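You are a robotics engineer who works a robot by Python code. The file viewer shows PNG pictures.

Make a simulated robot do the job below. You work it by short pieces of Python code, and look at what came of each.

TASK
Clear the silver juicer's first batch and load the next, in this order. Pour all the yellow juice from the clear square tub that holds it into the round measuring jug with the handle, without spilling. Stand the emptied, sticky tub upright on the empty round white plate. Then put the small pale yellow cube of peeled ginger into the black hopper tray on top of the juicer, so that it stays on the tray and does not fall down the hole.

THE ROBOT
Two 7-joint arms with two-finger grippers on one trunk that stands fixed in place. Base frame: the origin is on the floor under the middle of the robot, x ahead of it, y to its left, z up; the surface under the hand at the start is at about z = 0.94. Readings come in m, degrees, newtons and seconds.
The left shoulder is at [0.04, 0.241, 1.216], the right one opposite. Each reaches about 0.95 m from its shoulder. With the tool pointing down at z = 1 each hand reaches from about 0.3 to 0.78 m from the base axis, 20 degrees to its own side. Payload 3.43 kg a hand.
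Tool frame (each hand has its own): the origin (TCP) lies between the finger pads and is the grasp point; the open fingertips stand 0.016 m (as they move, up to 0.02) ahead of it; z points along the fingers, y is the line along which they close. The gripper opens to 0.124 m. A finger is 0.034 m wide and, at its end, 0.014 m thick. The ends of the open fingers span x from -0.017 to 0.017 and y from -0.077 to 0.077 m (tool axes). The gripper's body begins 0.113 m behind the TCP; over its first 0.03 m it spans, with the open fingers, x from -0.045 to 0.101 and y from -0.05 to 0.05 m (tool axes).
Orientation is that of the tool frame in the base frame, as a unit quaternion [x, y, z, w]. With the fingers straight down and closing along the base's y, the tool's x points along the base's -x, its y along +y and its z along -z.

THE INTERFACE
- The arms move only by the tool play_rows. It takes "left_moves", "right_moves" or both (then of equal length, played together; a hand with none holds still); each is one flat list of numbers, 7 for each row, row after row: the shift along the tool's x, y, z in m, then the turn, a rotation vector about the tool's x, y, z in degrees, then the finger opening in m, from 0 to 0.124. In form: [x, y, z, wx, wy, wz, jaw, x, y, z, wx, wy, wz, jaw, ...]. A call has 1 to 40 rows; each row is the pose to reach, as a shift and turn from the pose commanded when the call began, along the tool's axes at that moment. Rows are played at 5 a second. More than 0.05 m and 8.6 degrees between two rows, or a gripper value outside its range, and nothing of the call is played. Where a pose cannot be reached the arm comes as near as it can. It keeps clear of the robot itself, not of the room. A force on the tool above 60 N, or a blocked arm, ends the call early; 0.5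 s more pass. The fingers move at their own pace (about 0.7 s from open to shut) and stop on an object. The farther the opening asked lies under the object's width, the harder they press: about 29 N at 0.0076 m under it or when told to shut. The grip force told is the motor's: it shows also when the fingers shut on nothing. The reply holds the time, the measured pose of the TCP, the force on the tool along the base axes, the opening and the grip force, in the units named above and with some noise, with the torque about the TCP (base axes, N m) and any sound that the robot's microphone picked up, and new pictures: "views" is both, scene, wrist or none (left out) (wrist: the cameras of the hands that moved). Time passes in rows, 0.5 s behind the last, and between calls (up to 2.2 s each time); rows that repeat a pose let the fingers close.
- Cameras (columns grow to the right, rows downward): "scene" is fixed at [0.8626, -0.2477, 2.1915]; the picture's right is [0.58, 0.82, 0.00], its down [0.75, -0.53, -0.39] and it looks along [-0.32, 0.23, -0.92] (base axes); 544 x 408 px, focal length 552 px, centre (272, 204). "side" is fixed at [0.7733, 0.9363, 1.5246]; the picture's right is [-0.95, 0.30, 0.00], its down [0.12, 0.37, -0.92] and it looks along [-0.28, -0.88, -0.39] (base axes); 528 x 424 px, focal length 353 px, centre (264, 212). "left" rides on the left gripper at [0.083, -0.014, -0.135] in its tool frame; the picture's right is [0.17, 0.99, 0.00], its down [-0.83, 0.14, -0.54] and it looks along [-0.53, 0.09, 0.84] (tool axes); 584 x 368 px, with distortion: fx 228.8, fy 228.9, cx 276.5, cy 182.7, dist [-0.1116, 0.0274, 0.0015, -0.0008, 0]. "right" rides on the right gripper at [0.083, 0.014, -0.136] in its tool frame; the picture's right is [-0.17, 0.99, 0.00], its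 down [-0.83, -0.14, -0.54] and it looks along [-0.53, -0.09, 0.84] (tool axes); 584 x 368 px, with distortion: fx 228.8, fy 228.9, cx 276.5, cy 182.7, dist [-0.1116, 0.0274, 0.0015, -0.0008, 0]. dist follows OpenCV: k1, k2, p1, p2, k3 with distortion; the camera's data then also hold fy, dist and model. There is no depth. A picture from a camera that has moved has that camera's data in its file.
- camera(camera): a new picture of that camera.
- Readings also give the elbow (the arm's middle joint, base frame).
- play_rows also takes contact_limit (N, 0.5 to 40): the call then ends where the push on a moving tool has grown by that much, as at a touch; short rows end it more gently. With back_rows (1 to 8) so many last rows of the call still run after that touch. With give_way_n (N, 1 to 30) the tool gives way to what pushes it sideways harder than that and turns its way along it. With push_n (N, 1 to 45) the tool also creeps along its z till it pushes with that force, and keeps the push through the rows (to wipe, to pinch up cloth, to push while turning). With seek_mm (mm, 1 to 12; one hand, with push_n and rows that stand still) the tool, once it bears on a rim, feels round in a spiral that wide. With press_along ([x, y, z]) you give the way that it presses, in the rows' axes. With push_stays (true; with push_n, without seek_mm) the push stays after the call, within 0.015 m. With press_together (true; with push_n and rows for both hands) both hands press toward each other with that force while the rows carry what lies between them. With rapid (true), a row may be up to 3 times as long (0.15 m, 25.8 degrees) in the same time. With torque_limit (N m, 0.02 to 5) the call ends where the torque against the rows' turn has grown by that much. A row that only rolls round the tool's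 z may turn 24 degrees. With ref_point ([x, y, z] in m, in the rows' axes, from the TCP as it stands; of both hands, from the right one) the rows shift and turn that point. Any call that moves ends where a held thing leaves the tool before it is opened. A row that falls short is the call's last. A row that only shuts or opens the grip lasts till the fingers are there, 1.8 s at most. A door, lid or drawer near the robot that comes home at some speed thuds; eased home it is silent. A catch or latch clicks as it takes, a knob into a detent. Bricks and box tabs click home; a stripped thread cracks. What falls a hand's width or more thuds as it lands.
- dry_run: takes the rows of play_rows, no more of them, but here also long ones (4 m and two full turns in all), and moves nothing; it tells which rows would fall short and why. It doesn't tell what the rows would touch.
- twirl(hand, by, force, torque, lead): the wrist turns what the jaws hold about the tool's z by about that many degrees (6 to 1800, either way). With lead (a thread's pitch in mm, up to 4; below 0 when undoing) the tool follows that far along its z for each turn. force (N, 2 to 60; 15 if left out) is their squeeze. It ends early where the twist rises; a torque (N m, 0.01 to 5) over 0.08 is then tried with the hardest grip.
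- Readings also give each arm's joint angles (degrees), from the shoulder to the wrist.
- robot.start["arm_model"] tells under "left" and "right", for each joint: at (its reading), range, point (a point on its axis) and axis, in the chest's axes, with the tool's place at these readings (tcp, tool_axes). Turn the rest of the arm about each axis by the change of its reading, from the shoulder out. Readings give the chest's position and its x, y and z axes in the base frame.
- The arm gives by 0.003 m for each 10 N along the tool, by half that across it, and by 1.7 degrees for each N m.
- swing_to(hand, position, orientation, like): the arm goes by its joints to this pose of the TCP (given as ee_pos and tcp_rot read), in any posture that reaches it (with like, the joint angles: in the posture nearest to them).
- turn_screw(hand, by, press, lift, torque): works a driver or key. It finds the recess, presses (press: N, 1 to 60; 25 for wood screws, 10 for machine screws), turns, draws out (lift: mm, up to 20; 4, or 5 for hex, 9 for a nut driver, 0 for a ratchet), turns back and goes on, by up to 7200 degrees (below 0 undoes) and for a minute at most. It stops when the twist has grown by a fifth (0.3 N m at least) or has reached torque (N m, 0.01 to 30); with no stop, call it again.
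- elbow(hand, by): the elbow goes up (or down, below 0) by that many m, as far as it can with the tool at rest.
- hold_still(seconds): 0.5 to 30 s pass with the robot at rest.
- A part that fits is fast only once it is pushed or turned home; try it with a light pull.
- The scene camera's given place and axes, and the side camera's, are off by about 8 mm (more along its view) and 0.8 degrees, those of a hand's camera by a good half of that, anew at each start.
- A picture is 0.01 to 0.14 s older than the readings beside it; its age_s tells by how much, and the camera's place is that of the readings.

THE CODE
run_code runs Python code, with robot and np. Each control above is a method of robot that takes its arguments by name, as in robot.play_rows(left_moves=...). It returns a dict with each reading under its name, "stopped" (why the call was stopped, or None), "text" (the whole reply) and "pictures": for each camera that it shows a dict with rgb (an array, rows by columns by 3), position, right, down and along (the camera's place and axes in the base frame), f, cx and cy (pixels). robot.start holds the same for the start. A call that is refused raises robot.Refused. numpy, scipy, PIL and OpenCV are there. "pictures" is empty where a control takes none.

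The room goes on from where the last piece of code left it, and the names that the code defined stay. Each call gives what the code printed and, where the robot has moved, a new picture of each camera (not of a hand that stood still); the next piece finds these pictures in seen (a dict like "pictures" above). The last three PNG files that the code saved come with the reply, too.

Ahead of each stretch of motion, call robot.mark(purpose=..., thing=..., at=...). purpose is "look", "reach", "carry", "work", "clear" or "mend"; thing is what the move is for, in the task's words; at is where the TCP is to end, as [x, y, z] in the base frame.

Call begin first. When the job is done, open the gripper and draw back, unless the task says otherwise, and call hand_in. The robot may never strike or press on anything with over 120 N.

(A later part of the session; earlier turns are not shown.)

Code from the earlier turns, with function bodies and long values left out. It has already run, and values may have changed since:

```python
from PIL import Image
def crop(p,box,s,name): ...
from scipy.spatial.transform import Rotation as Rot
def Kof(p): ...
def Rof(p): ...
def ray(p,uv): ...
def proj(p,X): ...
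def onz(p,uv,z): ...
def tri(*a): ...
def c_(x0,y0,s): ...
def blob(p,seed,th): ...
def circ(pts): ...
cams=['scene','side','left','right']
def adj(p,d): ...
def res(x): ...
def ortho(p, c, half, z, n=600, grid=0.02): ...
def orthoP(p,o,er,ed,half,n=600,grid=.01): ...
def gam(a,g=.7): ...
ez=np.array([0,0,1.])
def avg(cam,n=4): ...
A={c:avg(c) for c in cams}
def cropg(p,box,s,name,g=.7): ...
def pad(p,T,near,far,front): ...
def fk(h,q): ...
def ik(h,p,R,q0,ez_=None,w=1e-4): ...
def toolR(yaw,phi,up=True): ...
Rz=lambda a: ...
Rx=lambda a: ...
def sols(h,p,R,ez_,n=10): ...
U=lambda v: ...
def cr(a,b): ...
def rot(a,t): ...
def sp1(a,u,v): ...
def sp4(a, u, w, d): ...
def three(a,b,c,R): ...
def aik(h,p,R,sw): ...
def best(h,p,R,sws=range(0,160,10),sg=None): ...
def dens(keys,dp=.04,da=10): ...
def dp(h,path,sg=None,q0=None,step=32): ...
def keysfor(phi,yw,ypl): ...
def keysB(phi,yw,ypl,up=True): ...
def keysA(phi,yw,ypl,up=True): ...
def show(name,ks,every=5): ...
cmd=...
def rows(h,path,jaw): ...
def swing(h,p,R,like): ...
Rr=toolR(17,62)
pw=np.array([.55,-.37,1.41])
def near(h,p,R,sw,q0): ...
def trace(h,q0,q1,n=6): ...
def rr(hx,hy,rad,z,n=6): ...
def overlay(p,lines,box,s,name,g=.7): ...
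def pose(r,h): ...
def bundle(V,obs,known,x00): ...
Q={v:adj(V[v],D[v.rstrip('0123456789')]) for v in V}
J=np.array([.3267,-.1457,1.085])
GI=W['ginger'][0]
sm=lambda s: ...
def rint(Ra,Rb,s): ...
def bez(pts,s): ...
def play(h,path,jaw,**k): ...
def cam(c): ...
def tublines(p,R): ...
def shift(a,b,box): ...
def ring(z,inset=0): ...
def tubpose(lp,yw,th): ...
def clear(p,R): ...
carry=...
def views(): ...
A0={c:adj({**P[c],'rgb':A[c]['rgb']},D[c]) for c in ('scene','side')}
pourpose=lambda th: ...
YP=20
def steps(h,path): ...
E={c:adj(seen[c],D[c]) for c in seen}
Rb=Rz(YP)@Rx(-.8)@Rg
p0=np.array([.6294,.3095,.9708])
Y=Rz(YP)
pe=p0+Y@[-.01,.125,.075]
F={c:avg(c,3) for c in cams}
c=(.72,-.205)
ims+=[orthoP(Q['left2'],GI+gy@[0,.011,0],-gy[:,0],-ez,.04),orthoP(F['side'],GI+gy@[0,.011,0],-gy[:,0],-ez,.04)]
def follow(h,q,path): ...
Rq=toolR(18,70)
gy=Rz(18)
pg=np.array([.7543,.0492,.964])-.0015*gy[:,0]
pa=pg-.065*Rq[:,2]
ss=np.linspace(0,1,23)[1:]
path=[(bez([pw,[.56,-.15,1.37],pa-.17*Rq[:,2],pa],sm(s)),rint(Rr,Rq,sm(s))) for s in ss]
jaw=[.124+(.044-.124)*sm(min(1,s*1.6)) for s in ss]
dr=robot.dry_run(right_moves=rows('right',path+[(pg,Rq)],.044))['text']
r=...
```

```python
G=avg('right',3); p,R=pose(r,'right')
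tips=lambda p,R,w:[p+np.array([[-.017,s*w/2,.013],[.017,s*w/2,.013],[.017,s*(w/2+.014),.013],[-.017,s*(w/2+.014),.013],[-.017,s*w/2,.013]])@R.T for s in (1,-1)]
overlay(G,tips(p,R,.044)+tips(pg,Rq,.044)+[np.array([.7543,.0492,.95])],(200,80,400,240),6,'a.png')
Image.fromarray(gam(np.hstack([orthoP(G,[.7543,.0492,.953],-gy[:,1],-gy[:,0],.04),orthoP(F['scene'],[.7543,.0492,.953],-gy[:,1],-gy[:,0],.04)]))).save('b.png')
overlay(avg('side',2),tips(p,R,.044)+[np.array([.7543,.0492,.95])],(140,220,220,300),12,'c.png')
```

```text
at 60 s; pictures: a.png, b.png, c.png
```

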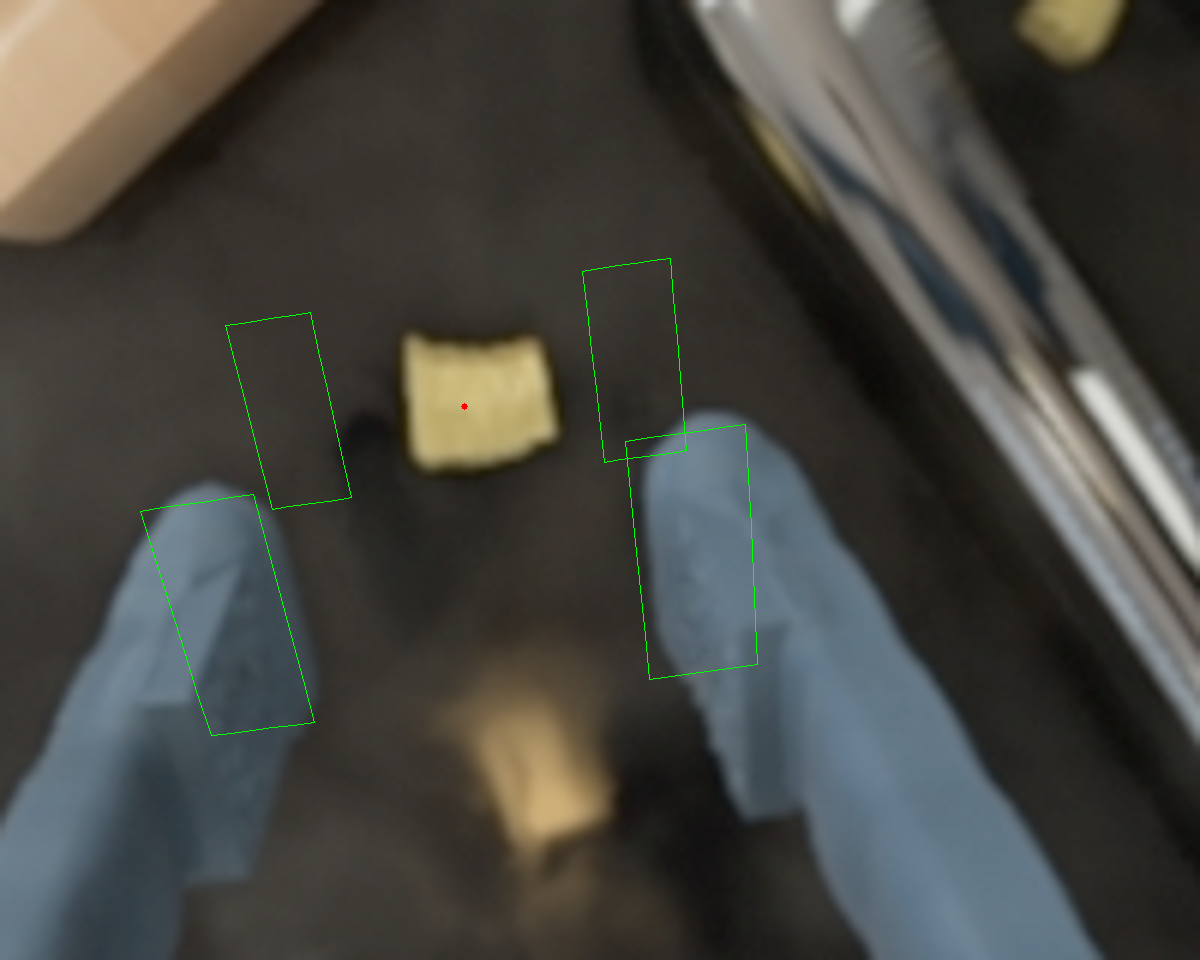

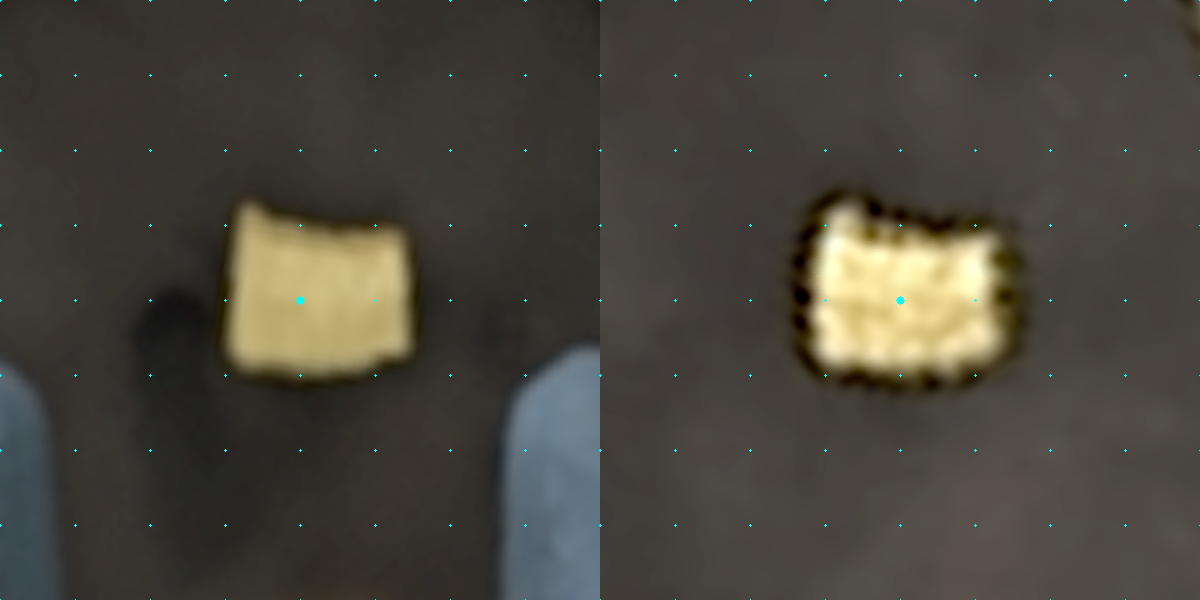

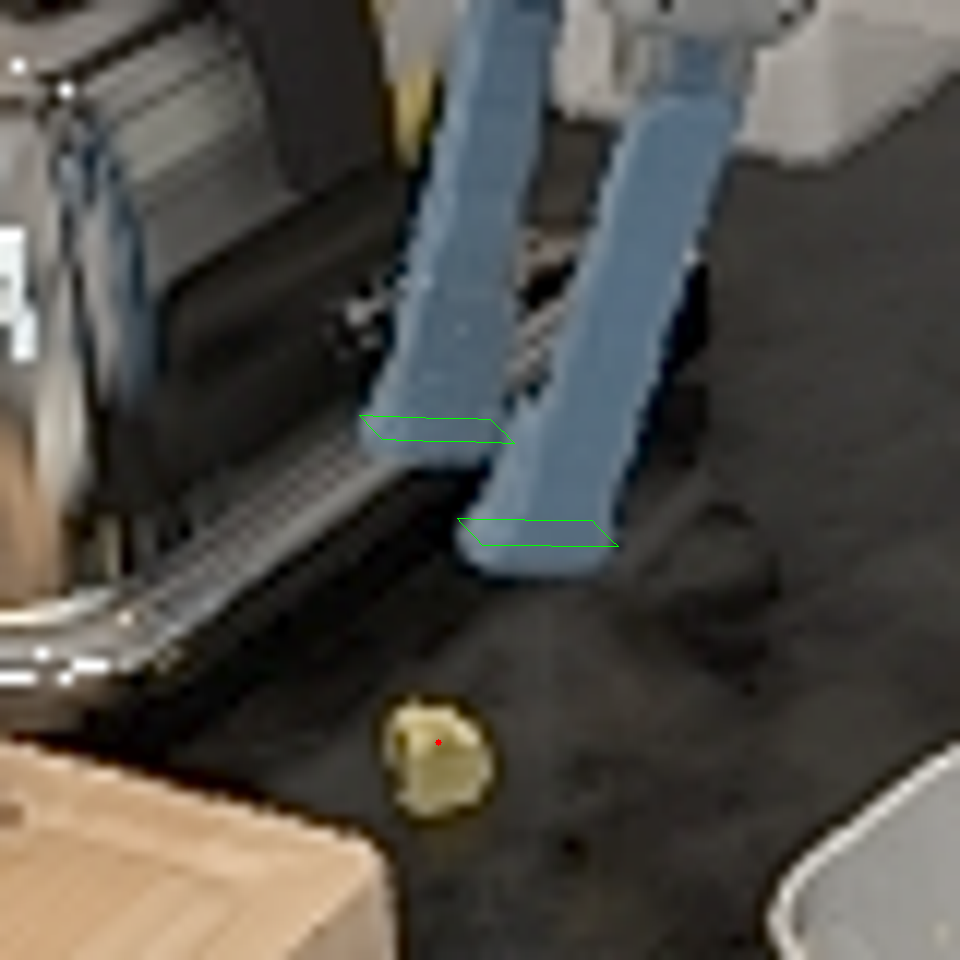

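```python
pg=pg-.0007*gy[:,1]+[0,0,-.001]
path=[(pa+(pg-pa)*s,Rq) for s in (.08,.25,.48,.7,.86,.95,.99,1)]
robot.mark(purpose='reach',thing='cube of peeled ginger',at=pg.tolist())
r=play('right',path,.044)
if r['stopped'] is None and abs(r['right_wrist_force'][2])<3:
    r=play('right',[(pg,Rq)]*2,.017)
    cropg(cam('right'),(200,100,380,240),6,'a.png'); cropg(cam('side'),(140,230,220,310),12,'b.png')
```

```text
stopped None t 61.9 pos [0.7523 0.0505 0.9646] err [-0.0008  0.0024  0.0016] [ 0.23 -0.15  0.04] F [-0.6, 0.1, 0.0] T [0.01, 0.0, 0.01] w 0.0442 0.0 q [94.9, -7.4, -112.6, 35.0, -96.4, 73.4, 3.8] el [0.4012, -0.1665, 1.2349] ["right joints allow a turn about the tool's z of: [170.0, -170.0]"]
stopped None t 62.8 pos [0.7524 0.0504 0.9645] err [-0.0007  0.0023  0.0015] [ 0.23 -0.15  0.04] F [-0.4, -1.1, -0.4] T [-0.03, -0.01, -0.01] w 0.0233 17.2 q [94.9, -7.4, -112.6, 35.0, -96.4, 73.4, 3.8] el [0.4012, -0.1665, 1.2349] ["right joints allow a turn about the tool's z of: [170.0, -170.0]"]
at 63 s; pictures: scene, right, side, a.png, b.png
```

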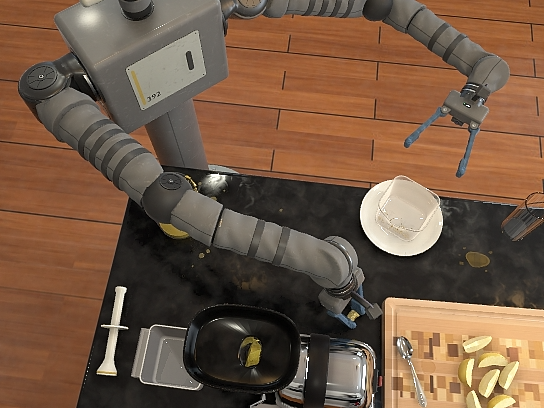

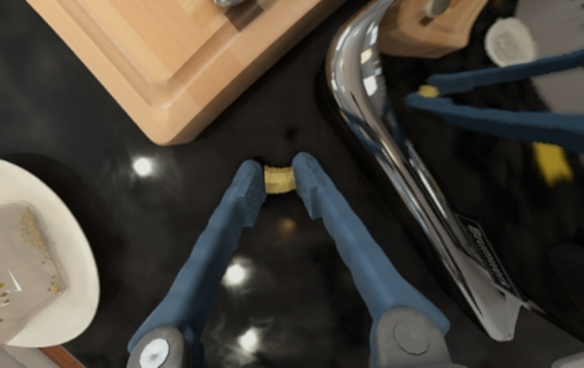

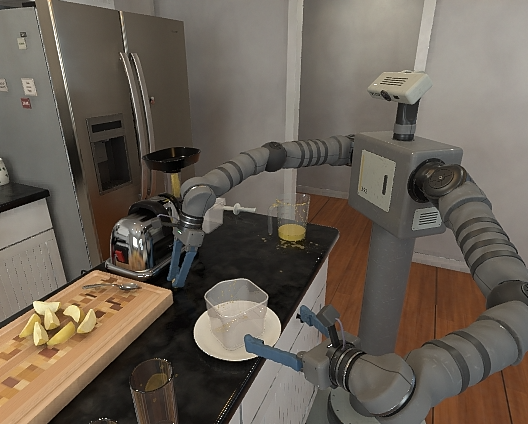

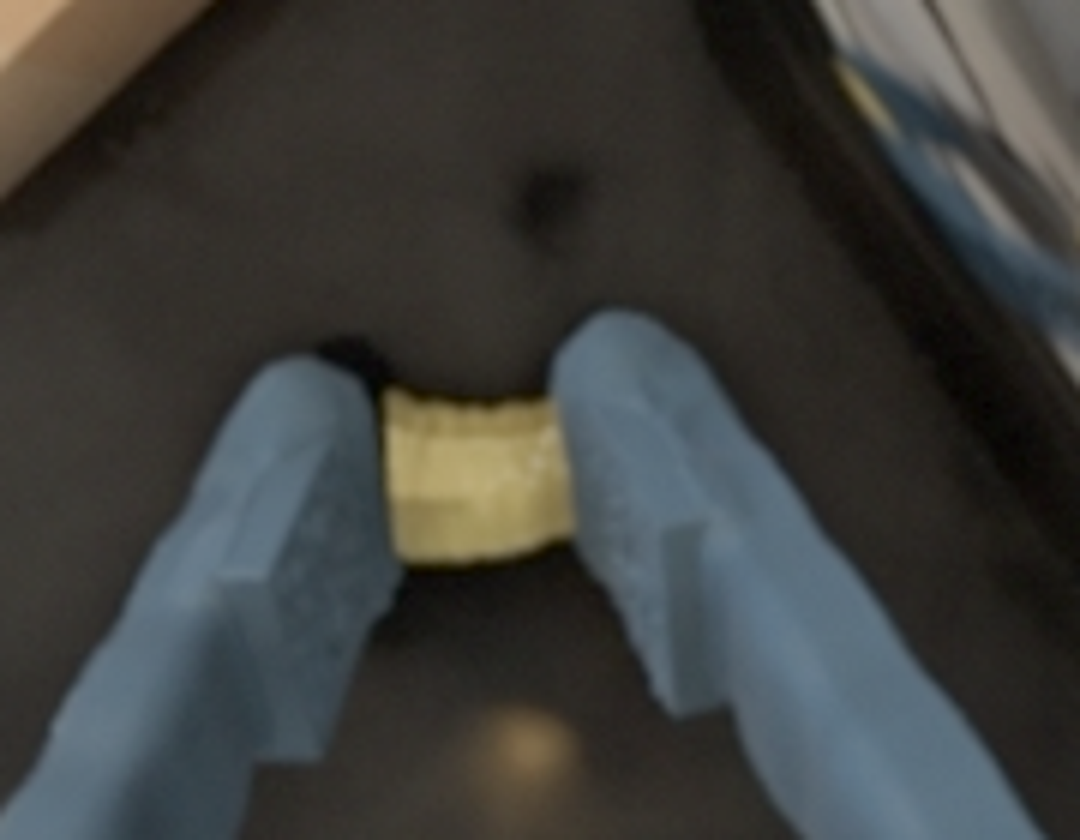

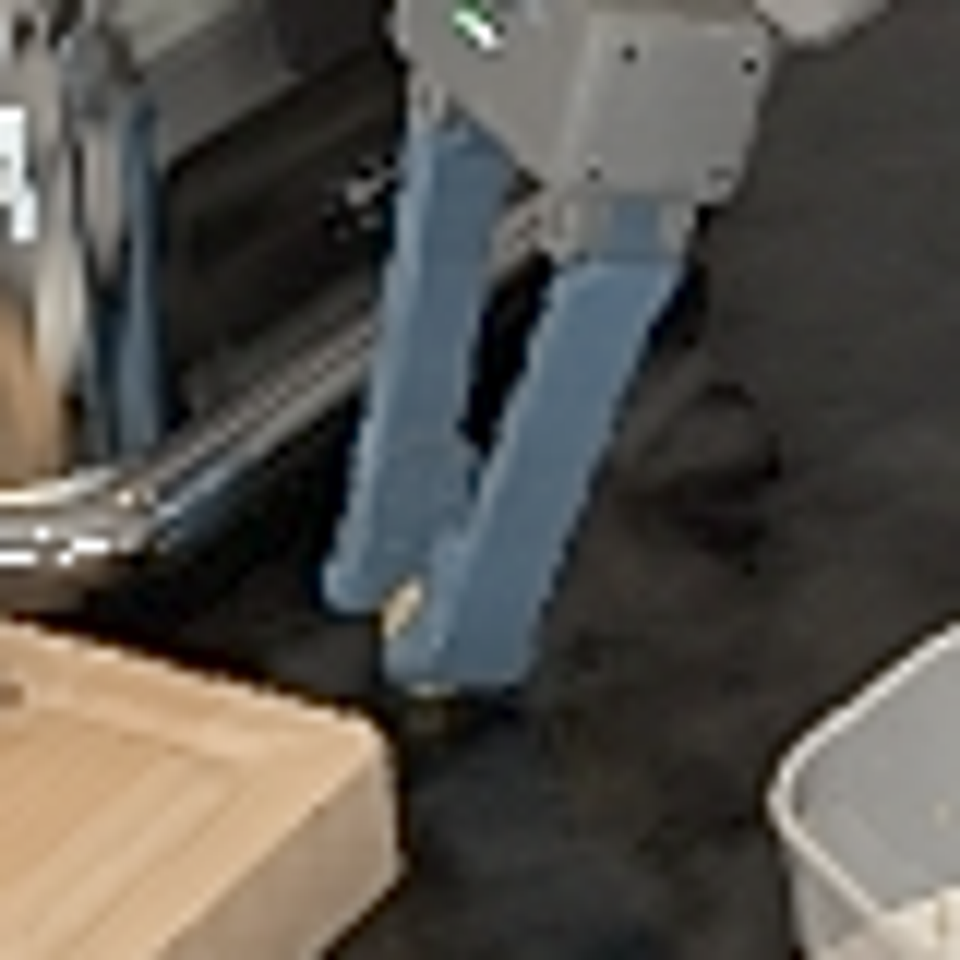

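```python
from scipy.interpolate import CubicSpline
Rh=toolR(24,70); ph=np.array([.688,-.238,1.285])
K=np.array([pg,pg+[-.015,-.003,.07],[.70,.01,1.19],[.66,-.075,1.30],[.66,-.17,1.33],[.683,-.23,1.31],ph])
u=np.r_[0,np.cumsum(np.linalg.norm(np.diff(K,axis=0),axis=1))]; cs=CubicSpline(u/u[-1],K,bc_type='natural')
path=[(cs(sm(s)),rint(Rq,Rh,sm(s))) for s in np.linspace(0,1,25)[1:]]
print(steps('right',path)); print(np.array([a[0] for a in path]).round(3).tolist())
fo=follow('right',r['right_joint angles'],path); print([round(float(e[2]),2) for q,e in fo],fo[-1])
dr=robot.dry_run(right_moves=rows('right',path+[(ph-[0,0,.04],Rh)],.017))['text']; print(dr)
if 'every row' in dr:
    robot.mark(purpose='carry',thing='cube of peeled ginger to the hopper tray',at=[.688,-.238,1.251])
    r=play('right',path,.017)
```

```text
(np.float64(0.03683921398312075), np.float64(0.37413194444444425))
[[0.752, 0.048, 0.966], [0.751, 0.048, 0.974], [0.748, 0.047, 0.987], [0.744, 0.047, 1.005], [0.74, 0.046, 1.026], [0.734, 0.044, 1.051], [0.728, 0.04, 1.078], [0.722, 0.035, 1.108], [0.714, 0.028, 1.139], [0.706, 0.017, 1.171], [0.696, 0.004, 1.203], [0.685, -0.013, 1.234], [0.674, -0.033, 1.262], [0.665, -0.057, 1.287], [0.658, -0.085, 1.306], [0.654, -0.114, 1.32], [0.655, -0.145, 1.327], [0.661, -0.174, 1.33], [0.67, -0.201, 1.328], [0.678, -0.22, 1.32], [0.683, -0.231, 1.308], [0.686, -0.235, 1.296], [0.688, -0.237, 1.288], [0.688, -0.238, 1.285]]
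[1.24, 1.24, 1.25, 1.26, 1.28, 1.3, 1.31, 1.33, 1.35, 1.37, 1.39, 1.4, 1.42, 1.43, 1.44, 1.45, 1.45, 1.44, 1.44, 1.43, 1.43, 1.42, 1.42, 1.42] (array([ 128.6564,   27.5312, -114.7379,   56.6598,  -91.249 ,  101.9032,
        -30.0576]), array([ 0.3131, -0.3856,  1.4163]))
every row is in reach
stopped None t 68.0 pos [ 0.6893 -0.2373  1.2863] err [0.0013 0.0007 0.0013] [ 0.24 -0.2   0.17] F [-0.7, 0.8, 0.7] T [0.01, -0.01, -0.01] w 0.0233 17.1 q [128.2, 27.6, -113.7, 56.3, -92.0, 102.3, -30.3] el [0.3113, -0.3845, 1.4164] ["right joints allow a turn about the tool's z of: [200.0, -140.0]"]
at 68 s; pictures: scene, right, side
```

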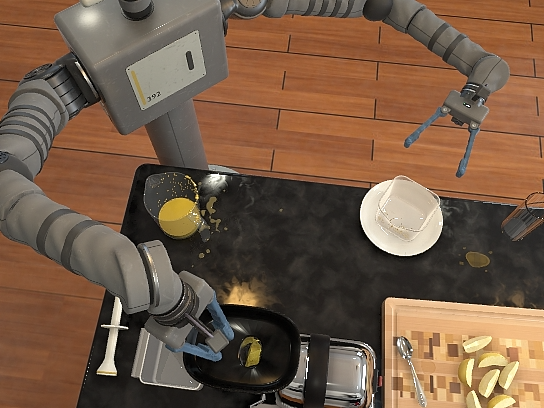

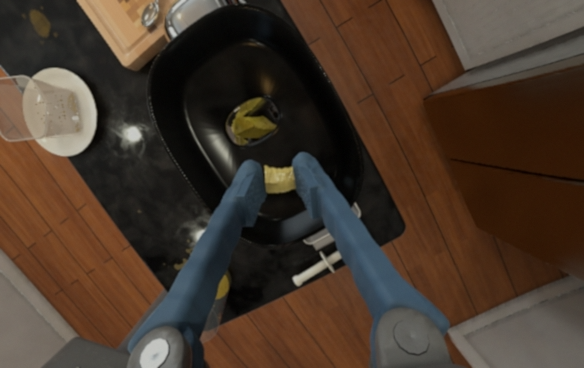

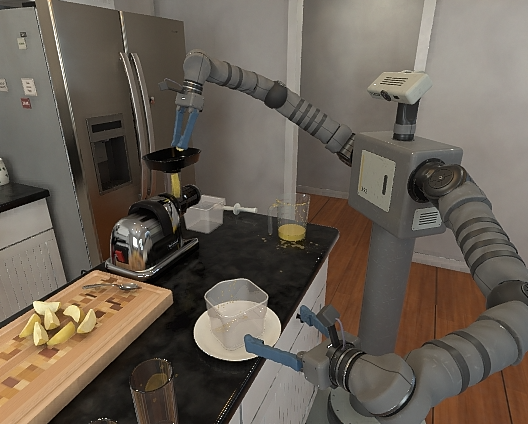

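```python
G=avg('right',4); p,R=pose(r,'right'); pe=np.array([.688,-.238,1.251]); gl=pe+Rh@[0,0,.013]; gl[2]=1.225
overlay(G,tips(pe,Rh,.036)+[gl],(135,0,385,260),4,'a.png',.5)
overlay(F['scene'],tips(pe,Rh,.036)+[gl],(175,295,305,400),8,'b.png',.5)
```

```text
at 68 s; pictures: a.png, b.png
```

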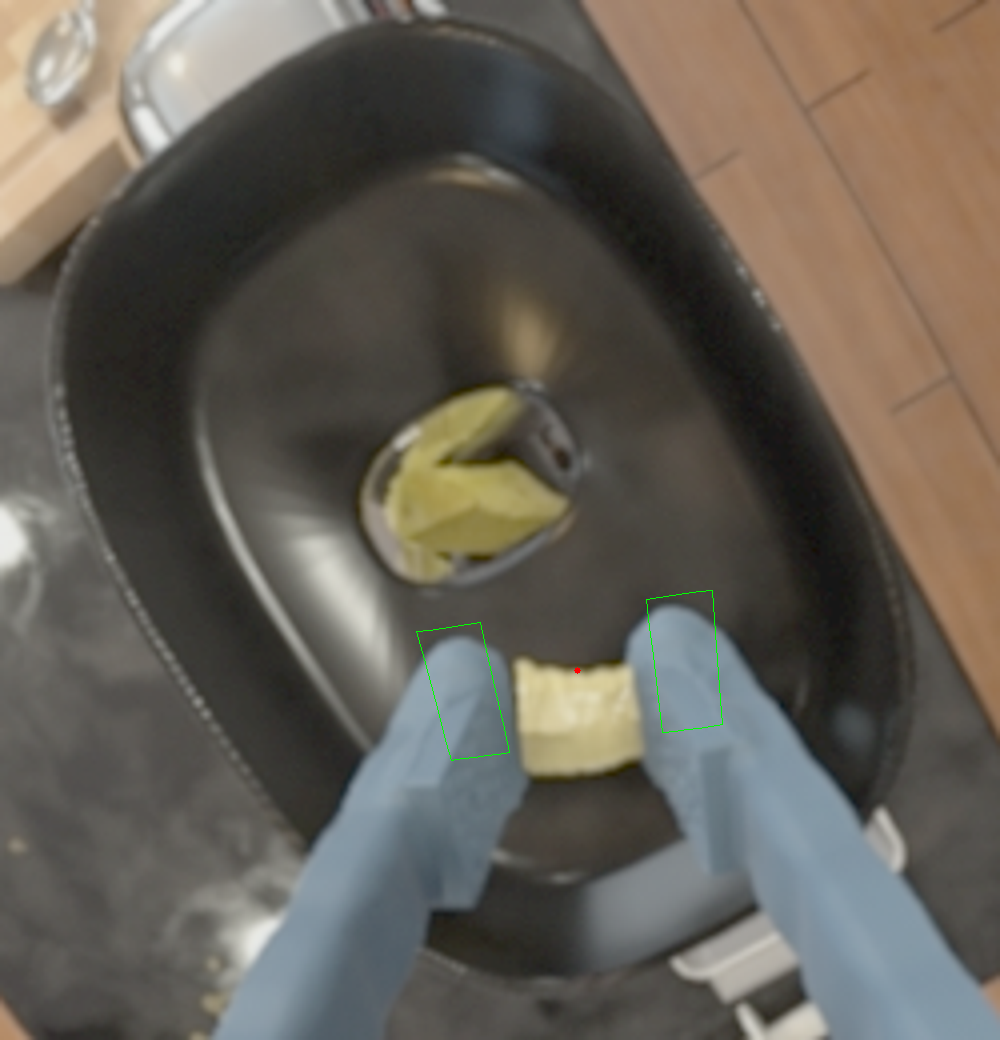

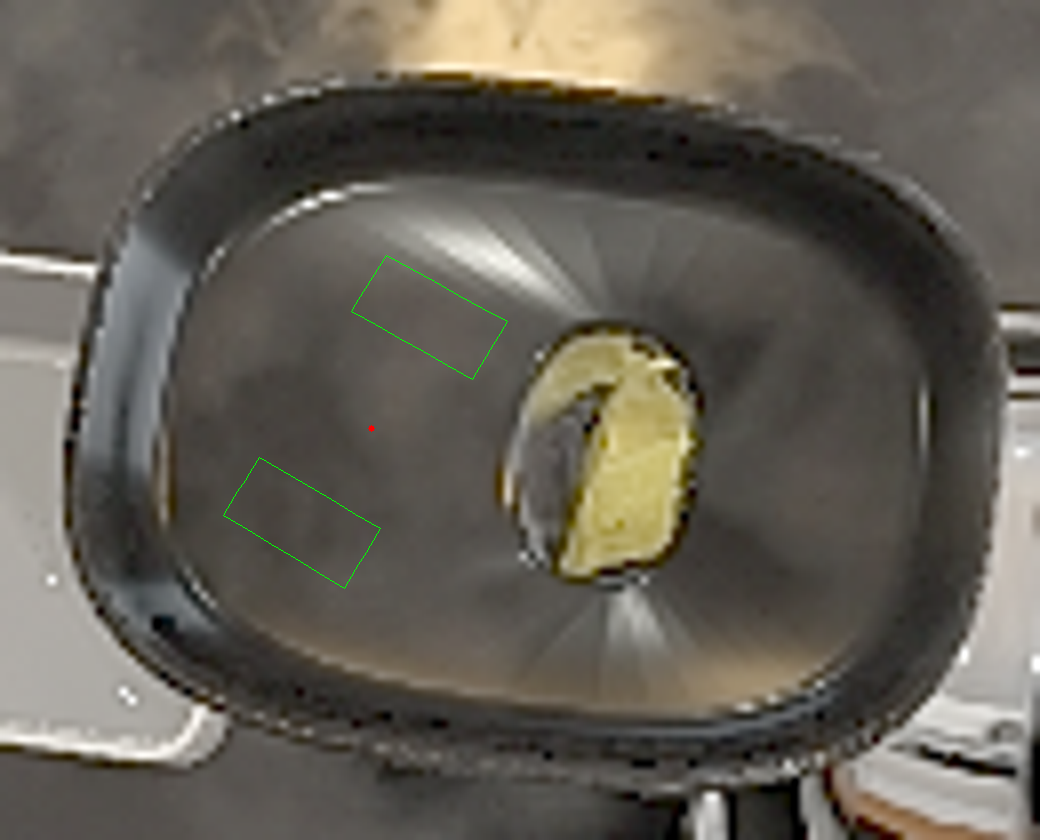

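```python
pe=np.array([.683,-.241,1.251])
zs=[1.281,1.276,1.271,1.266,1.262,1.259,1.2565,1.2545,1.2525,1.251,1.2495,1.248,1.2465,1.245,1.2435,1.242]
path=[(np.r_[ph[:2]+(pe-ph)[:2]*min(1,(1.285-z)/.019),z],Rh) for z in zs]
robot.mark(purpose='carry',thing='cube of peeled ginger onto the hopper tray',at=pe.tolist())
r=play('right',path,.017,contact_limit=2.5)
cropg(cam('right'),(170,30,400,270),4,'a.png',.5)
```

```text
stopped stopped in row 13 (right hand): the force on the tool changed by as much as was asked; the commanded pose now lies on the row's line, as far along as the tool got t 71.2 pos [ 0.6829 -0.2399  1.2504] err [-0.0001  0.0011  0.0084] [ 0.32 -0.07  0.2 ] F [0.4, -0.2, 1.3] T [0.0, 0.0, 0.03] w 0.0233 17.1 q [127.3, 31.4, -114.7, 64.3, -91.0, 96.3, -24.5] el [0.3071, -0.4095, 1.4056] ["right joints allow a turn about the tool's z of: [190.0, -140.0]", "stopped in row 13 (right hand): the force on the tool changed by as much as was asked; the commanded pose now lies on the row's line, as far along as the tool got"]
at 71 s; pictures: scene, right, side, a.png
```

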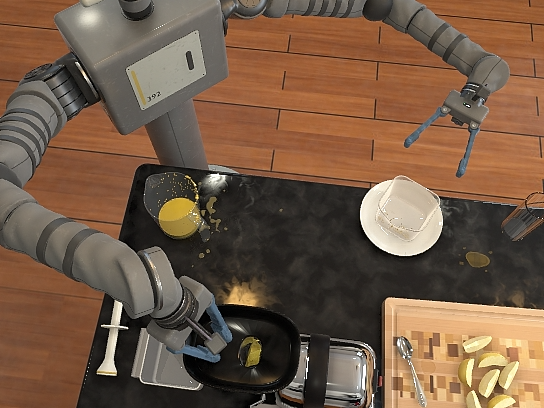

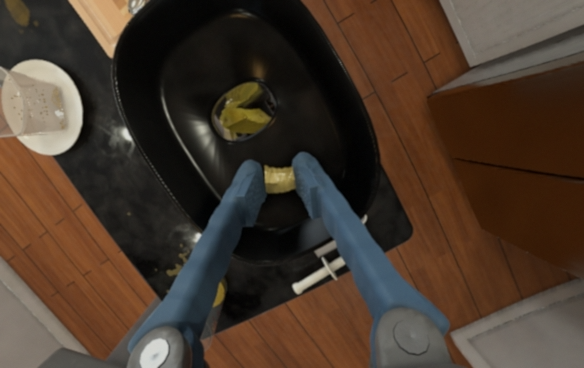

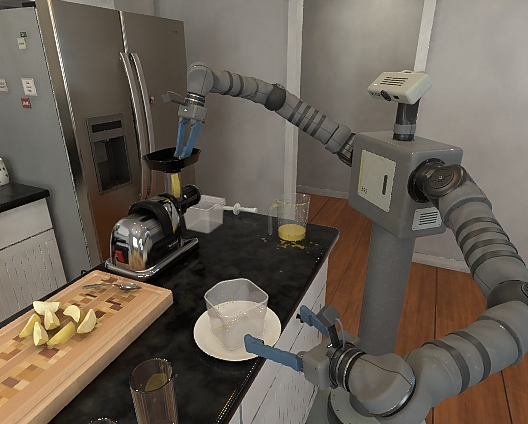

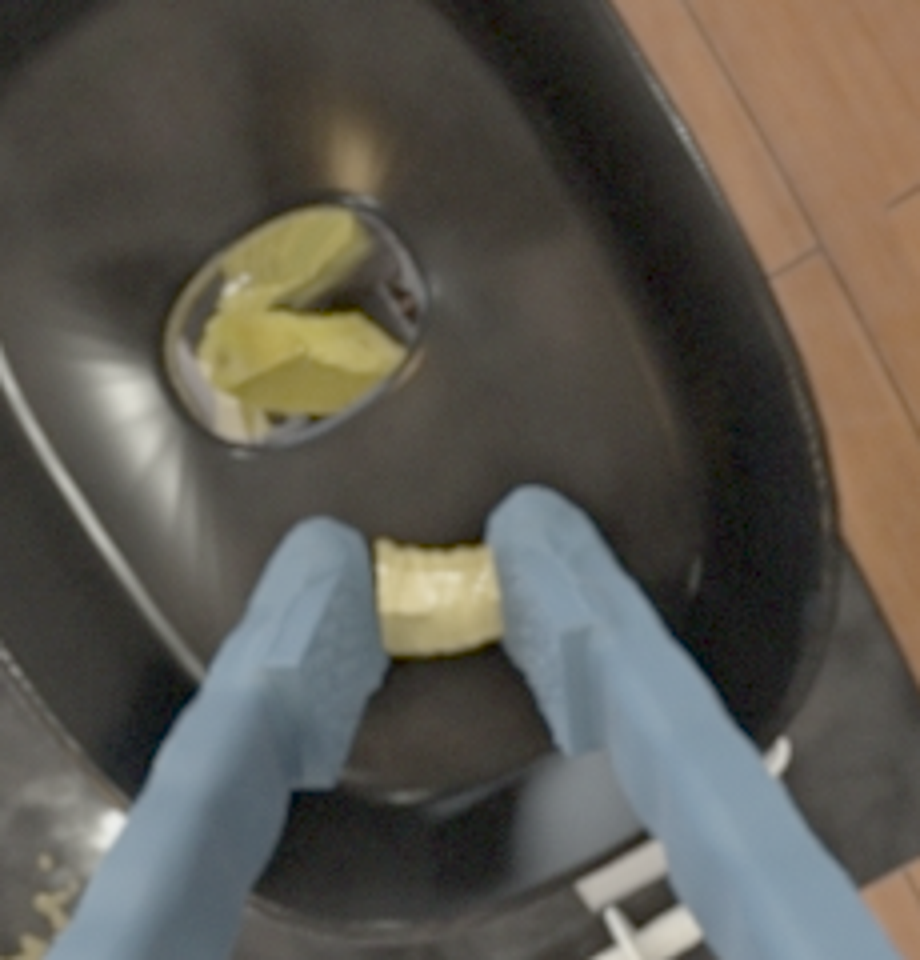

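```python
p0=np.array([.683,-.241,1.25]); cmd['right']=(p0,Rh); pe=np.array([.60,-.30,1.375])
ss=np.linspace(0,1,12)[1:]
path=[(p0,Rh)]*4+[(bez([p0,p0+[-.005,-.002,.06],p0+[-.03,-.02,.11],pe],sm(s)),Rh) for s in ss]
jaw=[.026,.032,.037,.037]+[.037 if a[0][2]<1.31 else .08 for a in path[4:]]
dr=robot.dry_run(right_moves=rows('right',path,jaw))['text']; print(dr)
if 'every row' in dr:
    robot.mark(purpose='clear',thing='cube of peeled ginger on the hopper tray',at=pe.tolist())
    r=play('right',path,jaw)
    h1=cam('right'); r=robot.hold_still(seconds=2); h2=cam('right'); s2=avg('scene',2)
    Image.fromarray(gam(np.vstack([h1['rgb'][:200,100:420],h2['rgb'][:200,100:420]]),.6)).resize((960,1200),Image.BICUBIC).save('a.png')
    Image.fromarray(gam(np.vstack([A['scene']['rgb'][150:,70:],s2['rgb'][150:,70:]]),.8)).resize((1185,1290),Image.BICUBIC).save('b.png')
```

```text
every row is in reach
stopped None t 75.9 pos [ 0.6013 -0.2994  1.3767] err [0.0013 0.0006 0.0017] [ 0.21 -0.09  0.18] F [-0.1, -0.9, 0.2] T [0.01, -0.02, 0.01] w 0.08 0.2 q [142.9, 35.5, -118.8, 62.9, -92.6, 114.4, -38.2] el [0.2391, -0.4313, 1.4581] ["right joints allow a turn about the tool's z of: [210.0, -130.0]"]
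at 78 s; pictures: scene, right, side, a.png, b.png
```

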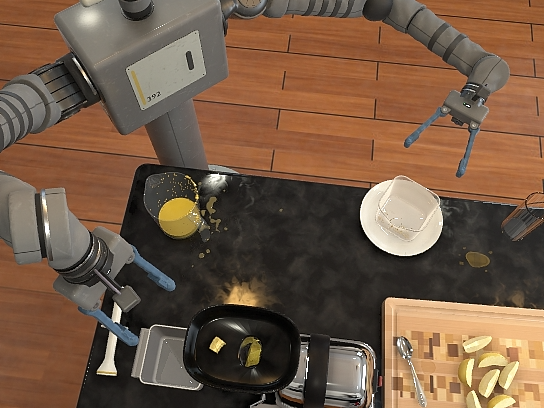

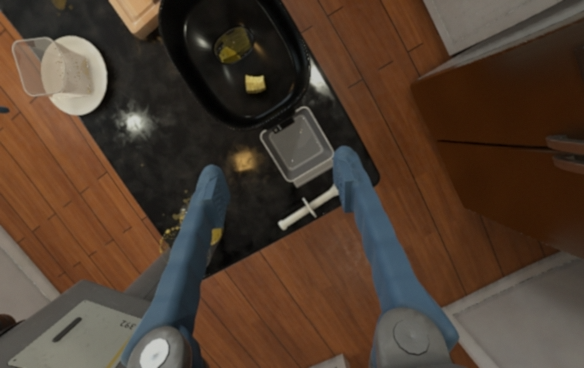

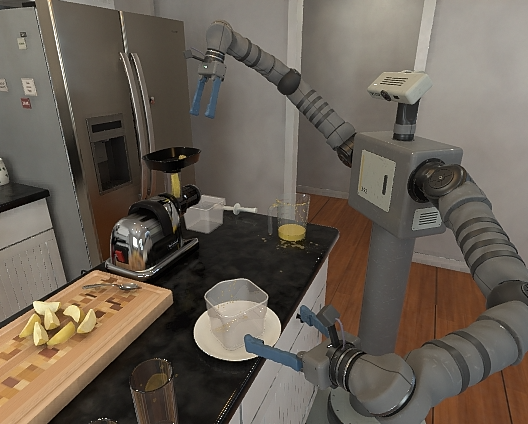

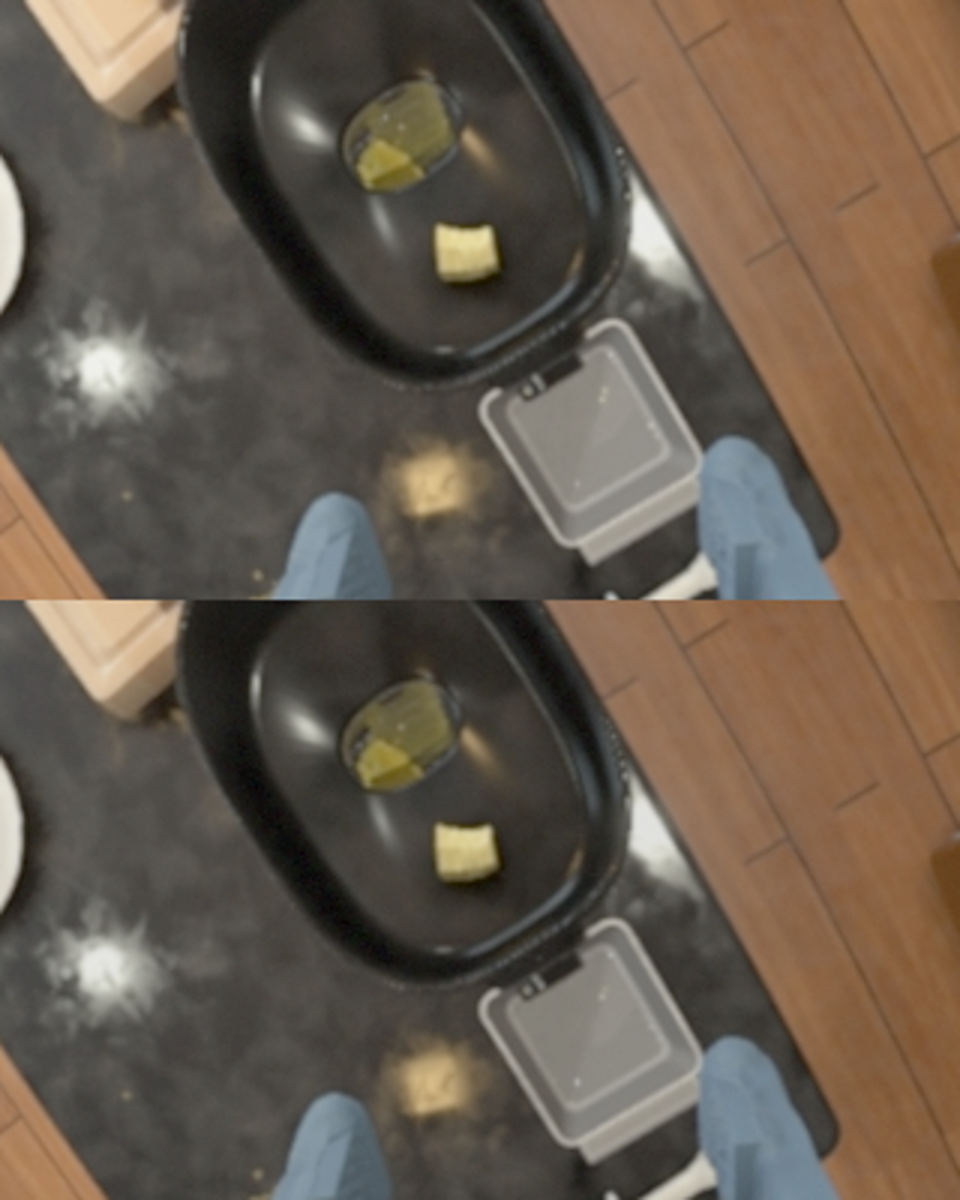

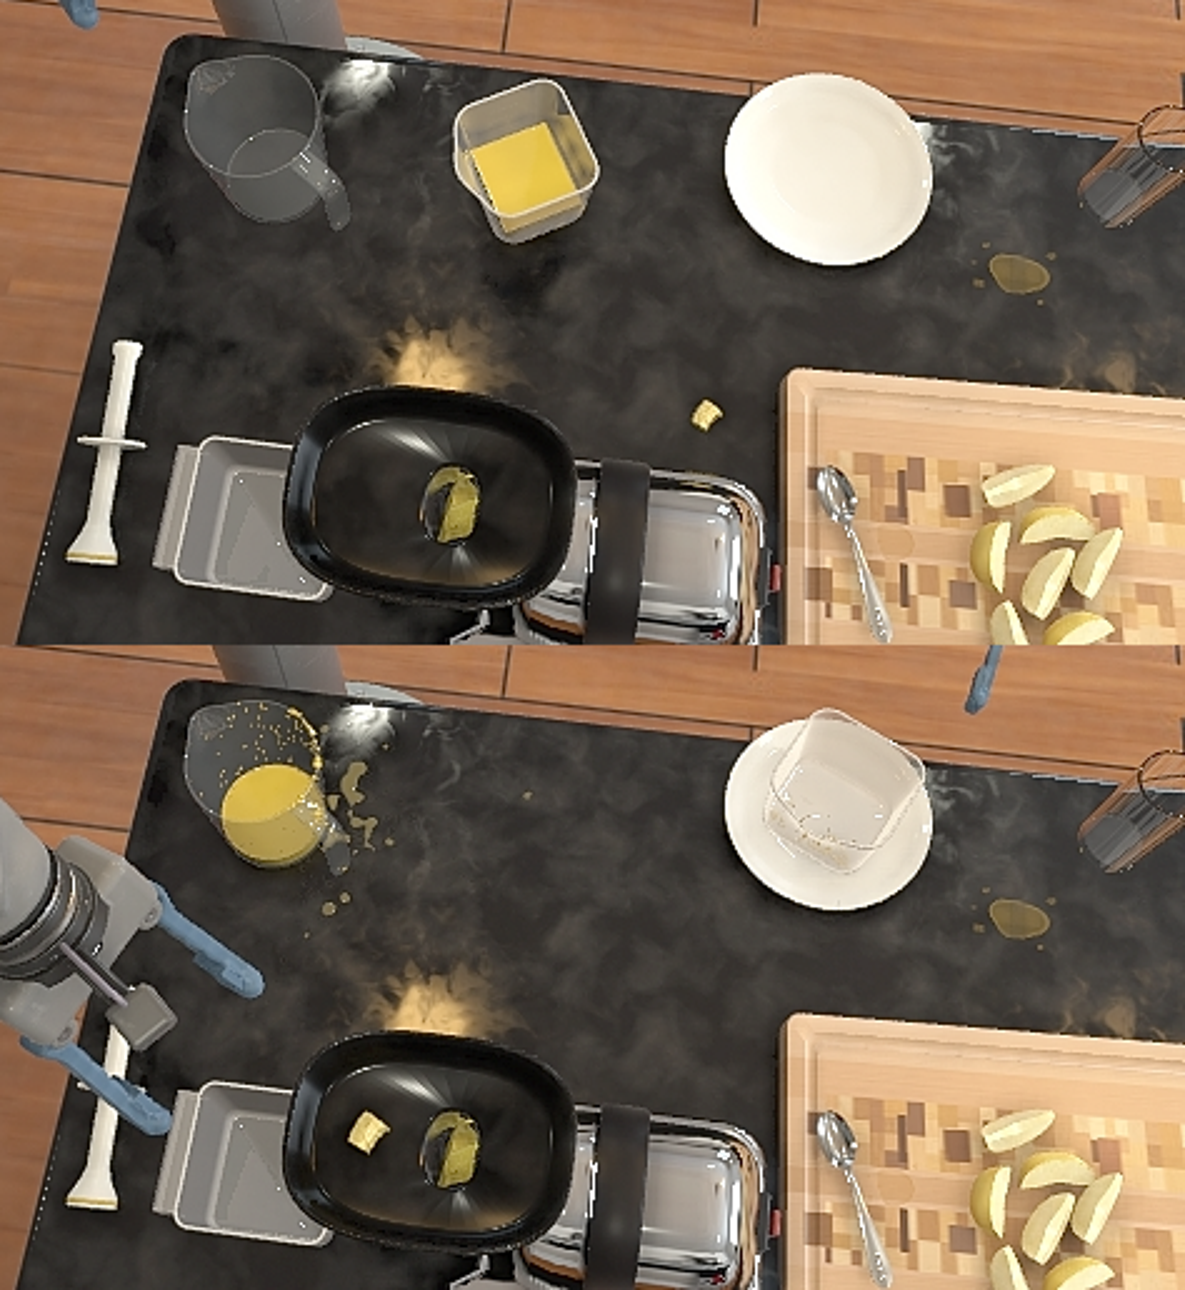

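```python
e=c_(430,30,8); cl=E['left']; d=U(np.r_[(cl['position']-J)[:2],0]); side=np.cross(ez,d)
im1=orthoP(cl,np.r_[J[:2],.95]+.049*d,side,-ez,.06); im2=ortho(s2,J[:2],.06,.963,grid=.01)
a_=ortho(s2,(.37,-.1),.15,.94).astype(int); b_=ortho(A0['scene'],(.37,-.1),.15,.94).astype(int)
m=((a_[...,0]-a_[...,2])-(b_[...,0]-b_[...,2])>14)&(a_[...,0]>65); yy,xx=np.mgrid[:600,:600]; m&=(np.hypot(xx-210,yy-200)>110)&(yy>180)
print('wet cm2',m.sum()*.0025)
Image.fromarray(gam(np.hstack([im1,im2]))).save('a.png')
```

```text
wet cm2 18.995
at 78 s; pictures: a.png
```

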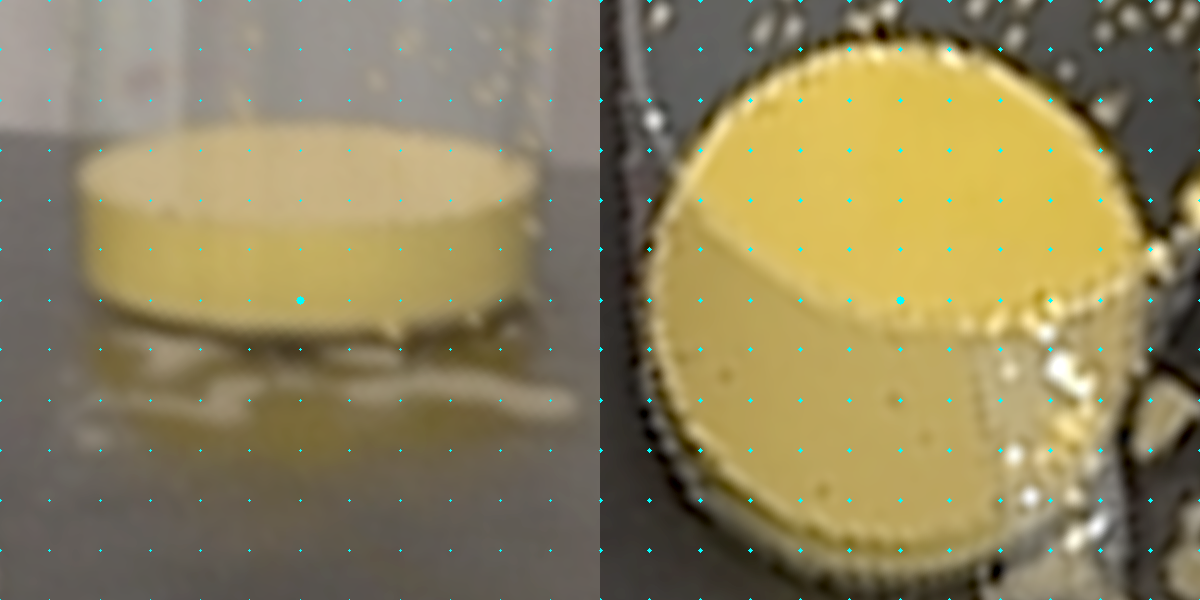

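Request:
hand_in()

```text
Handed in.
```

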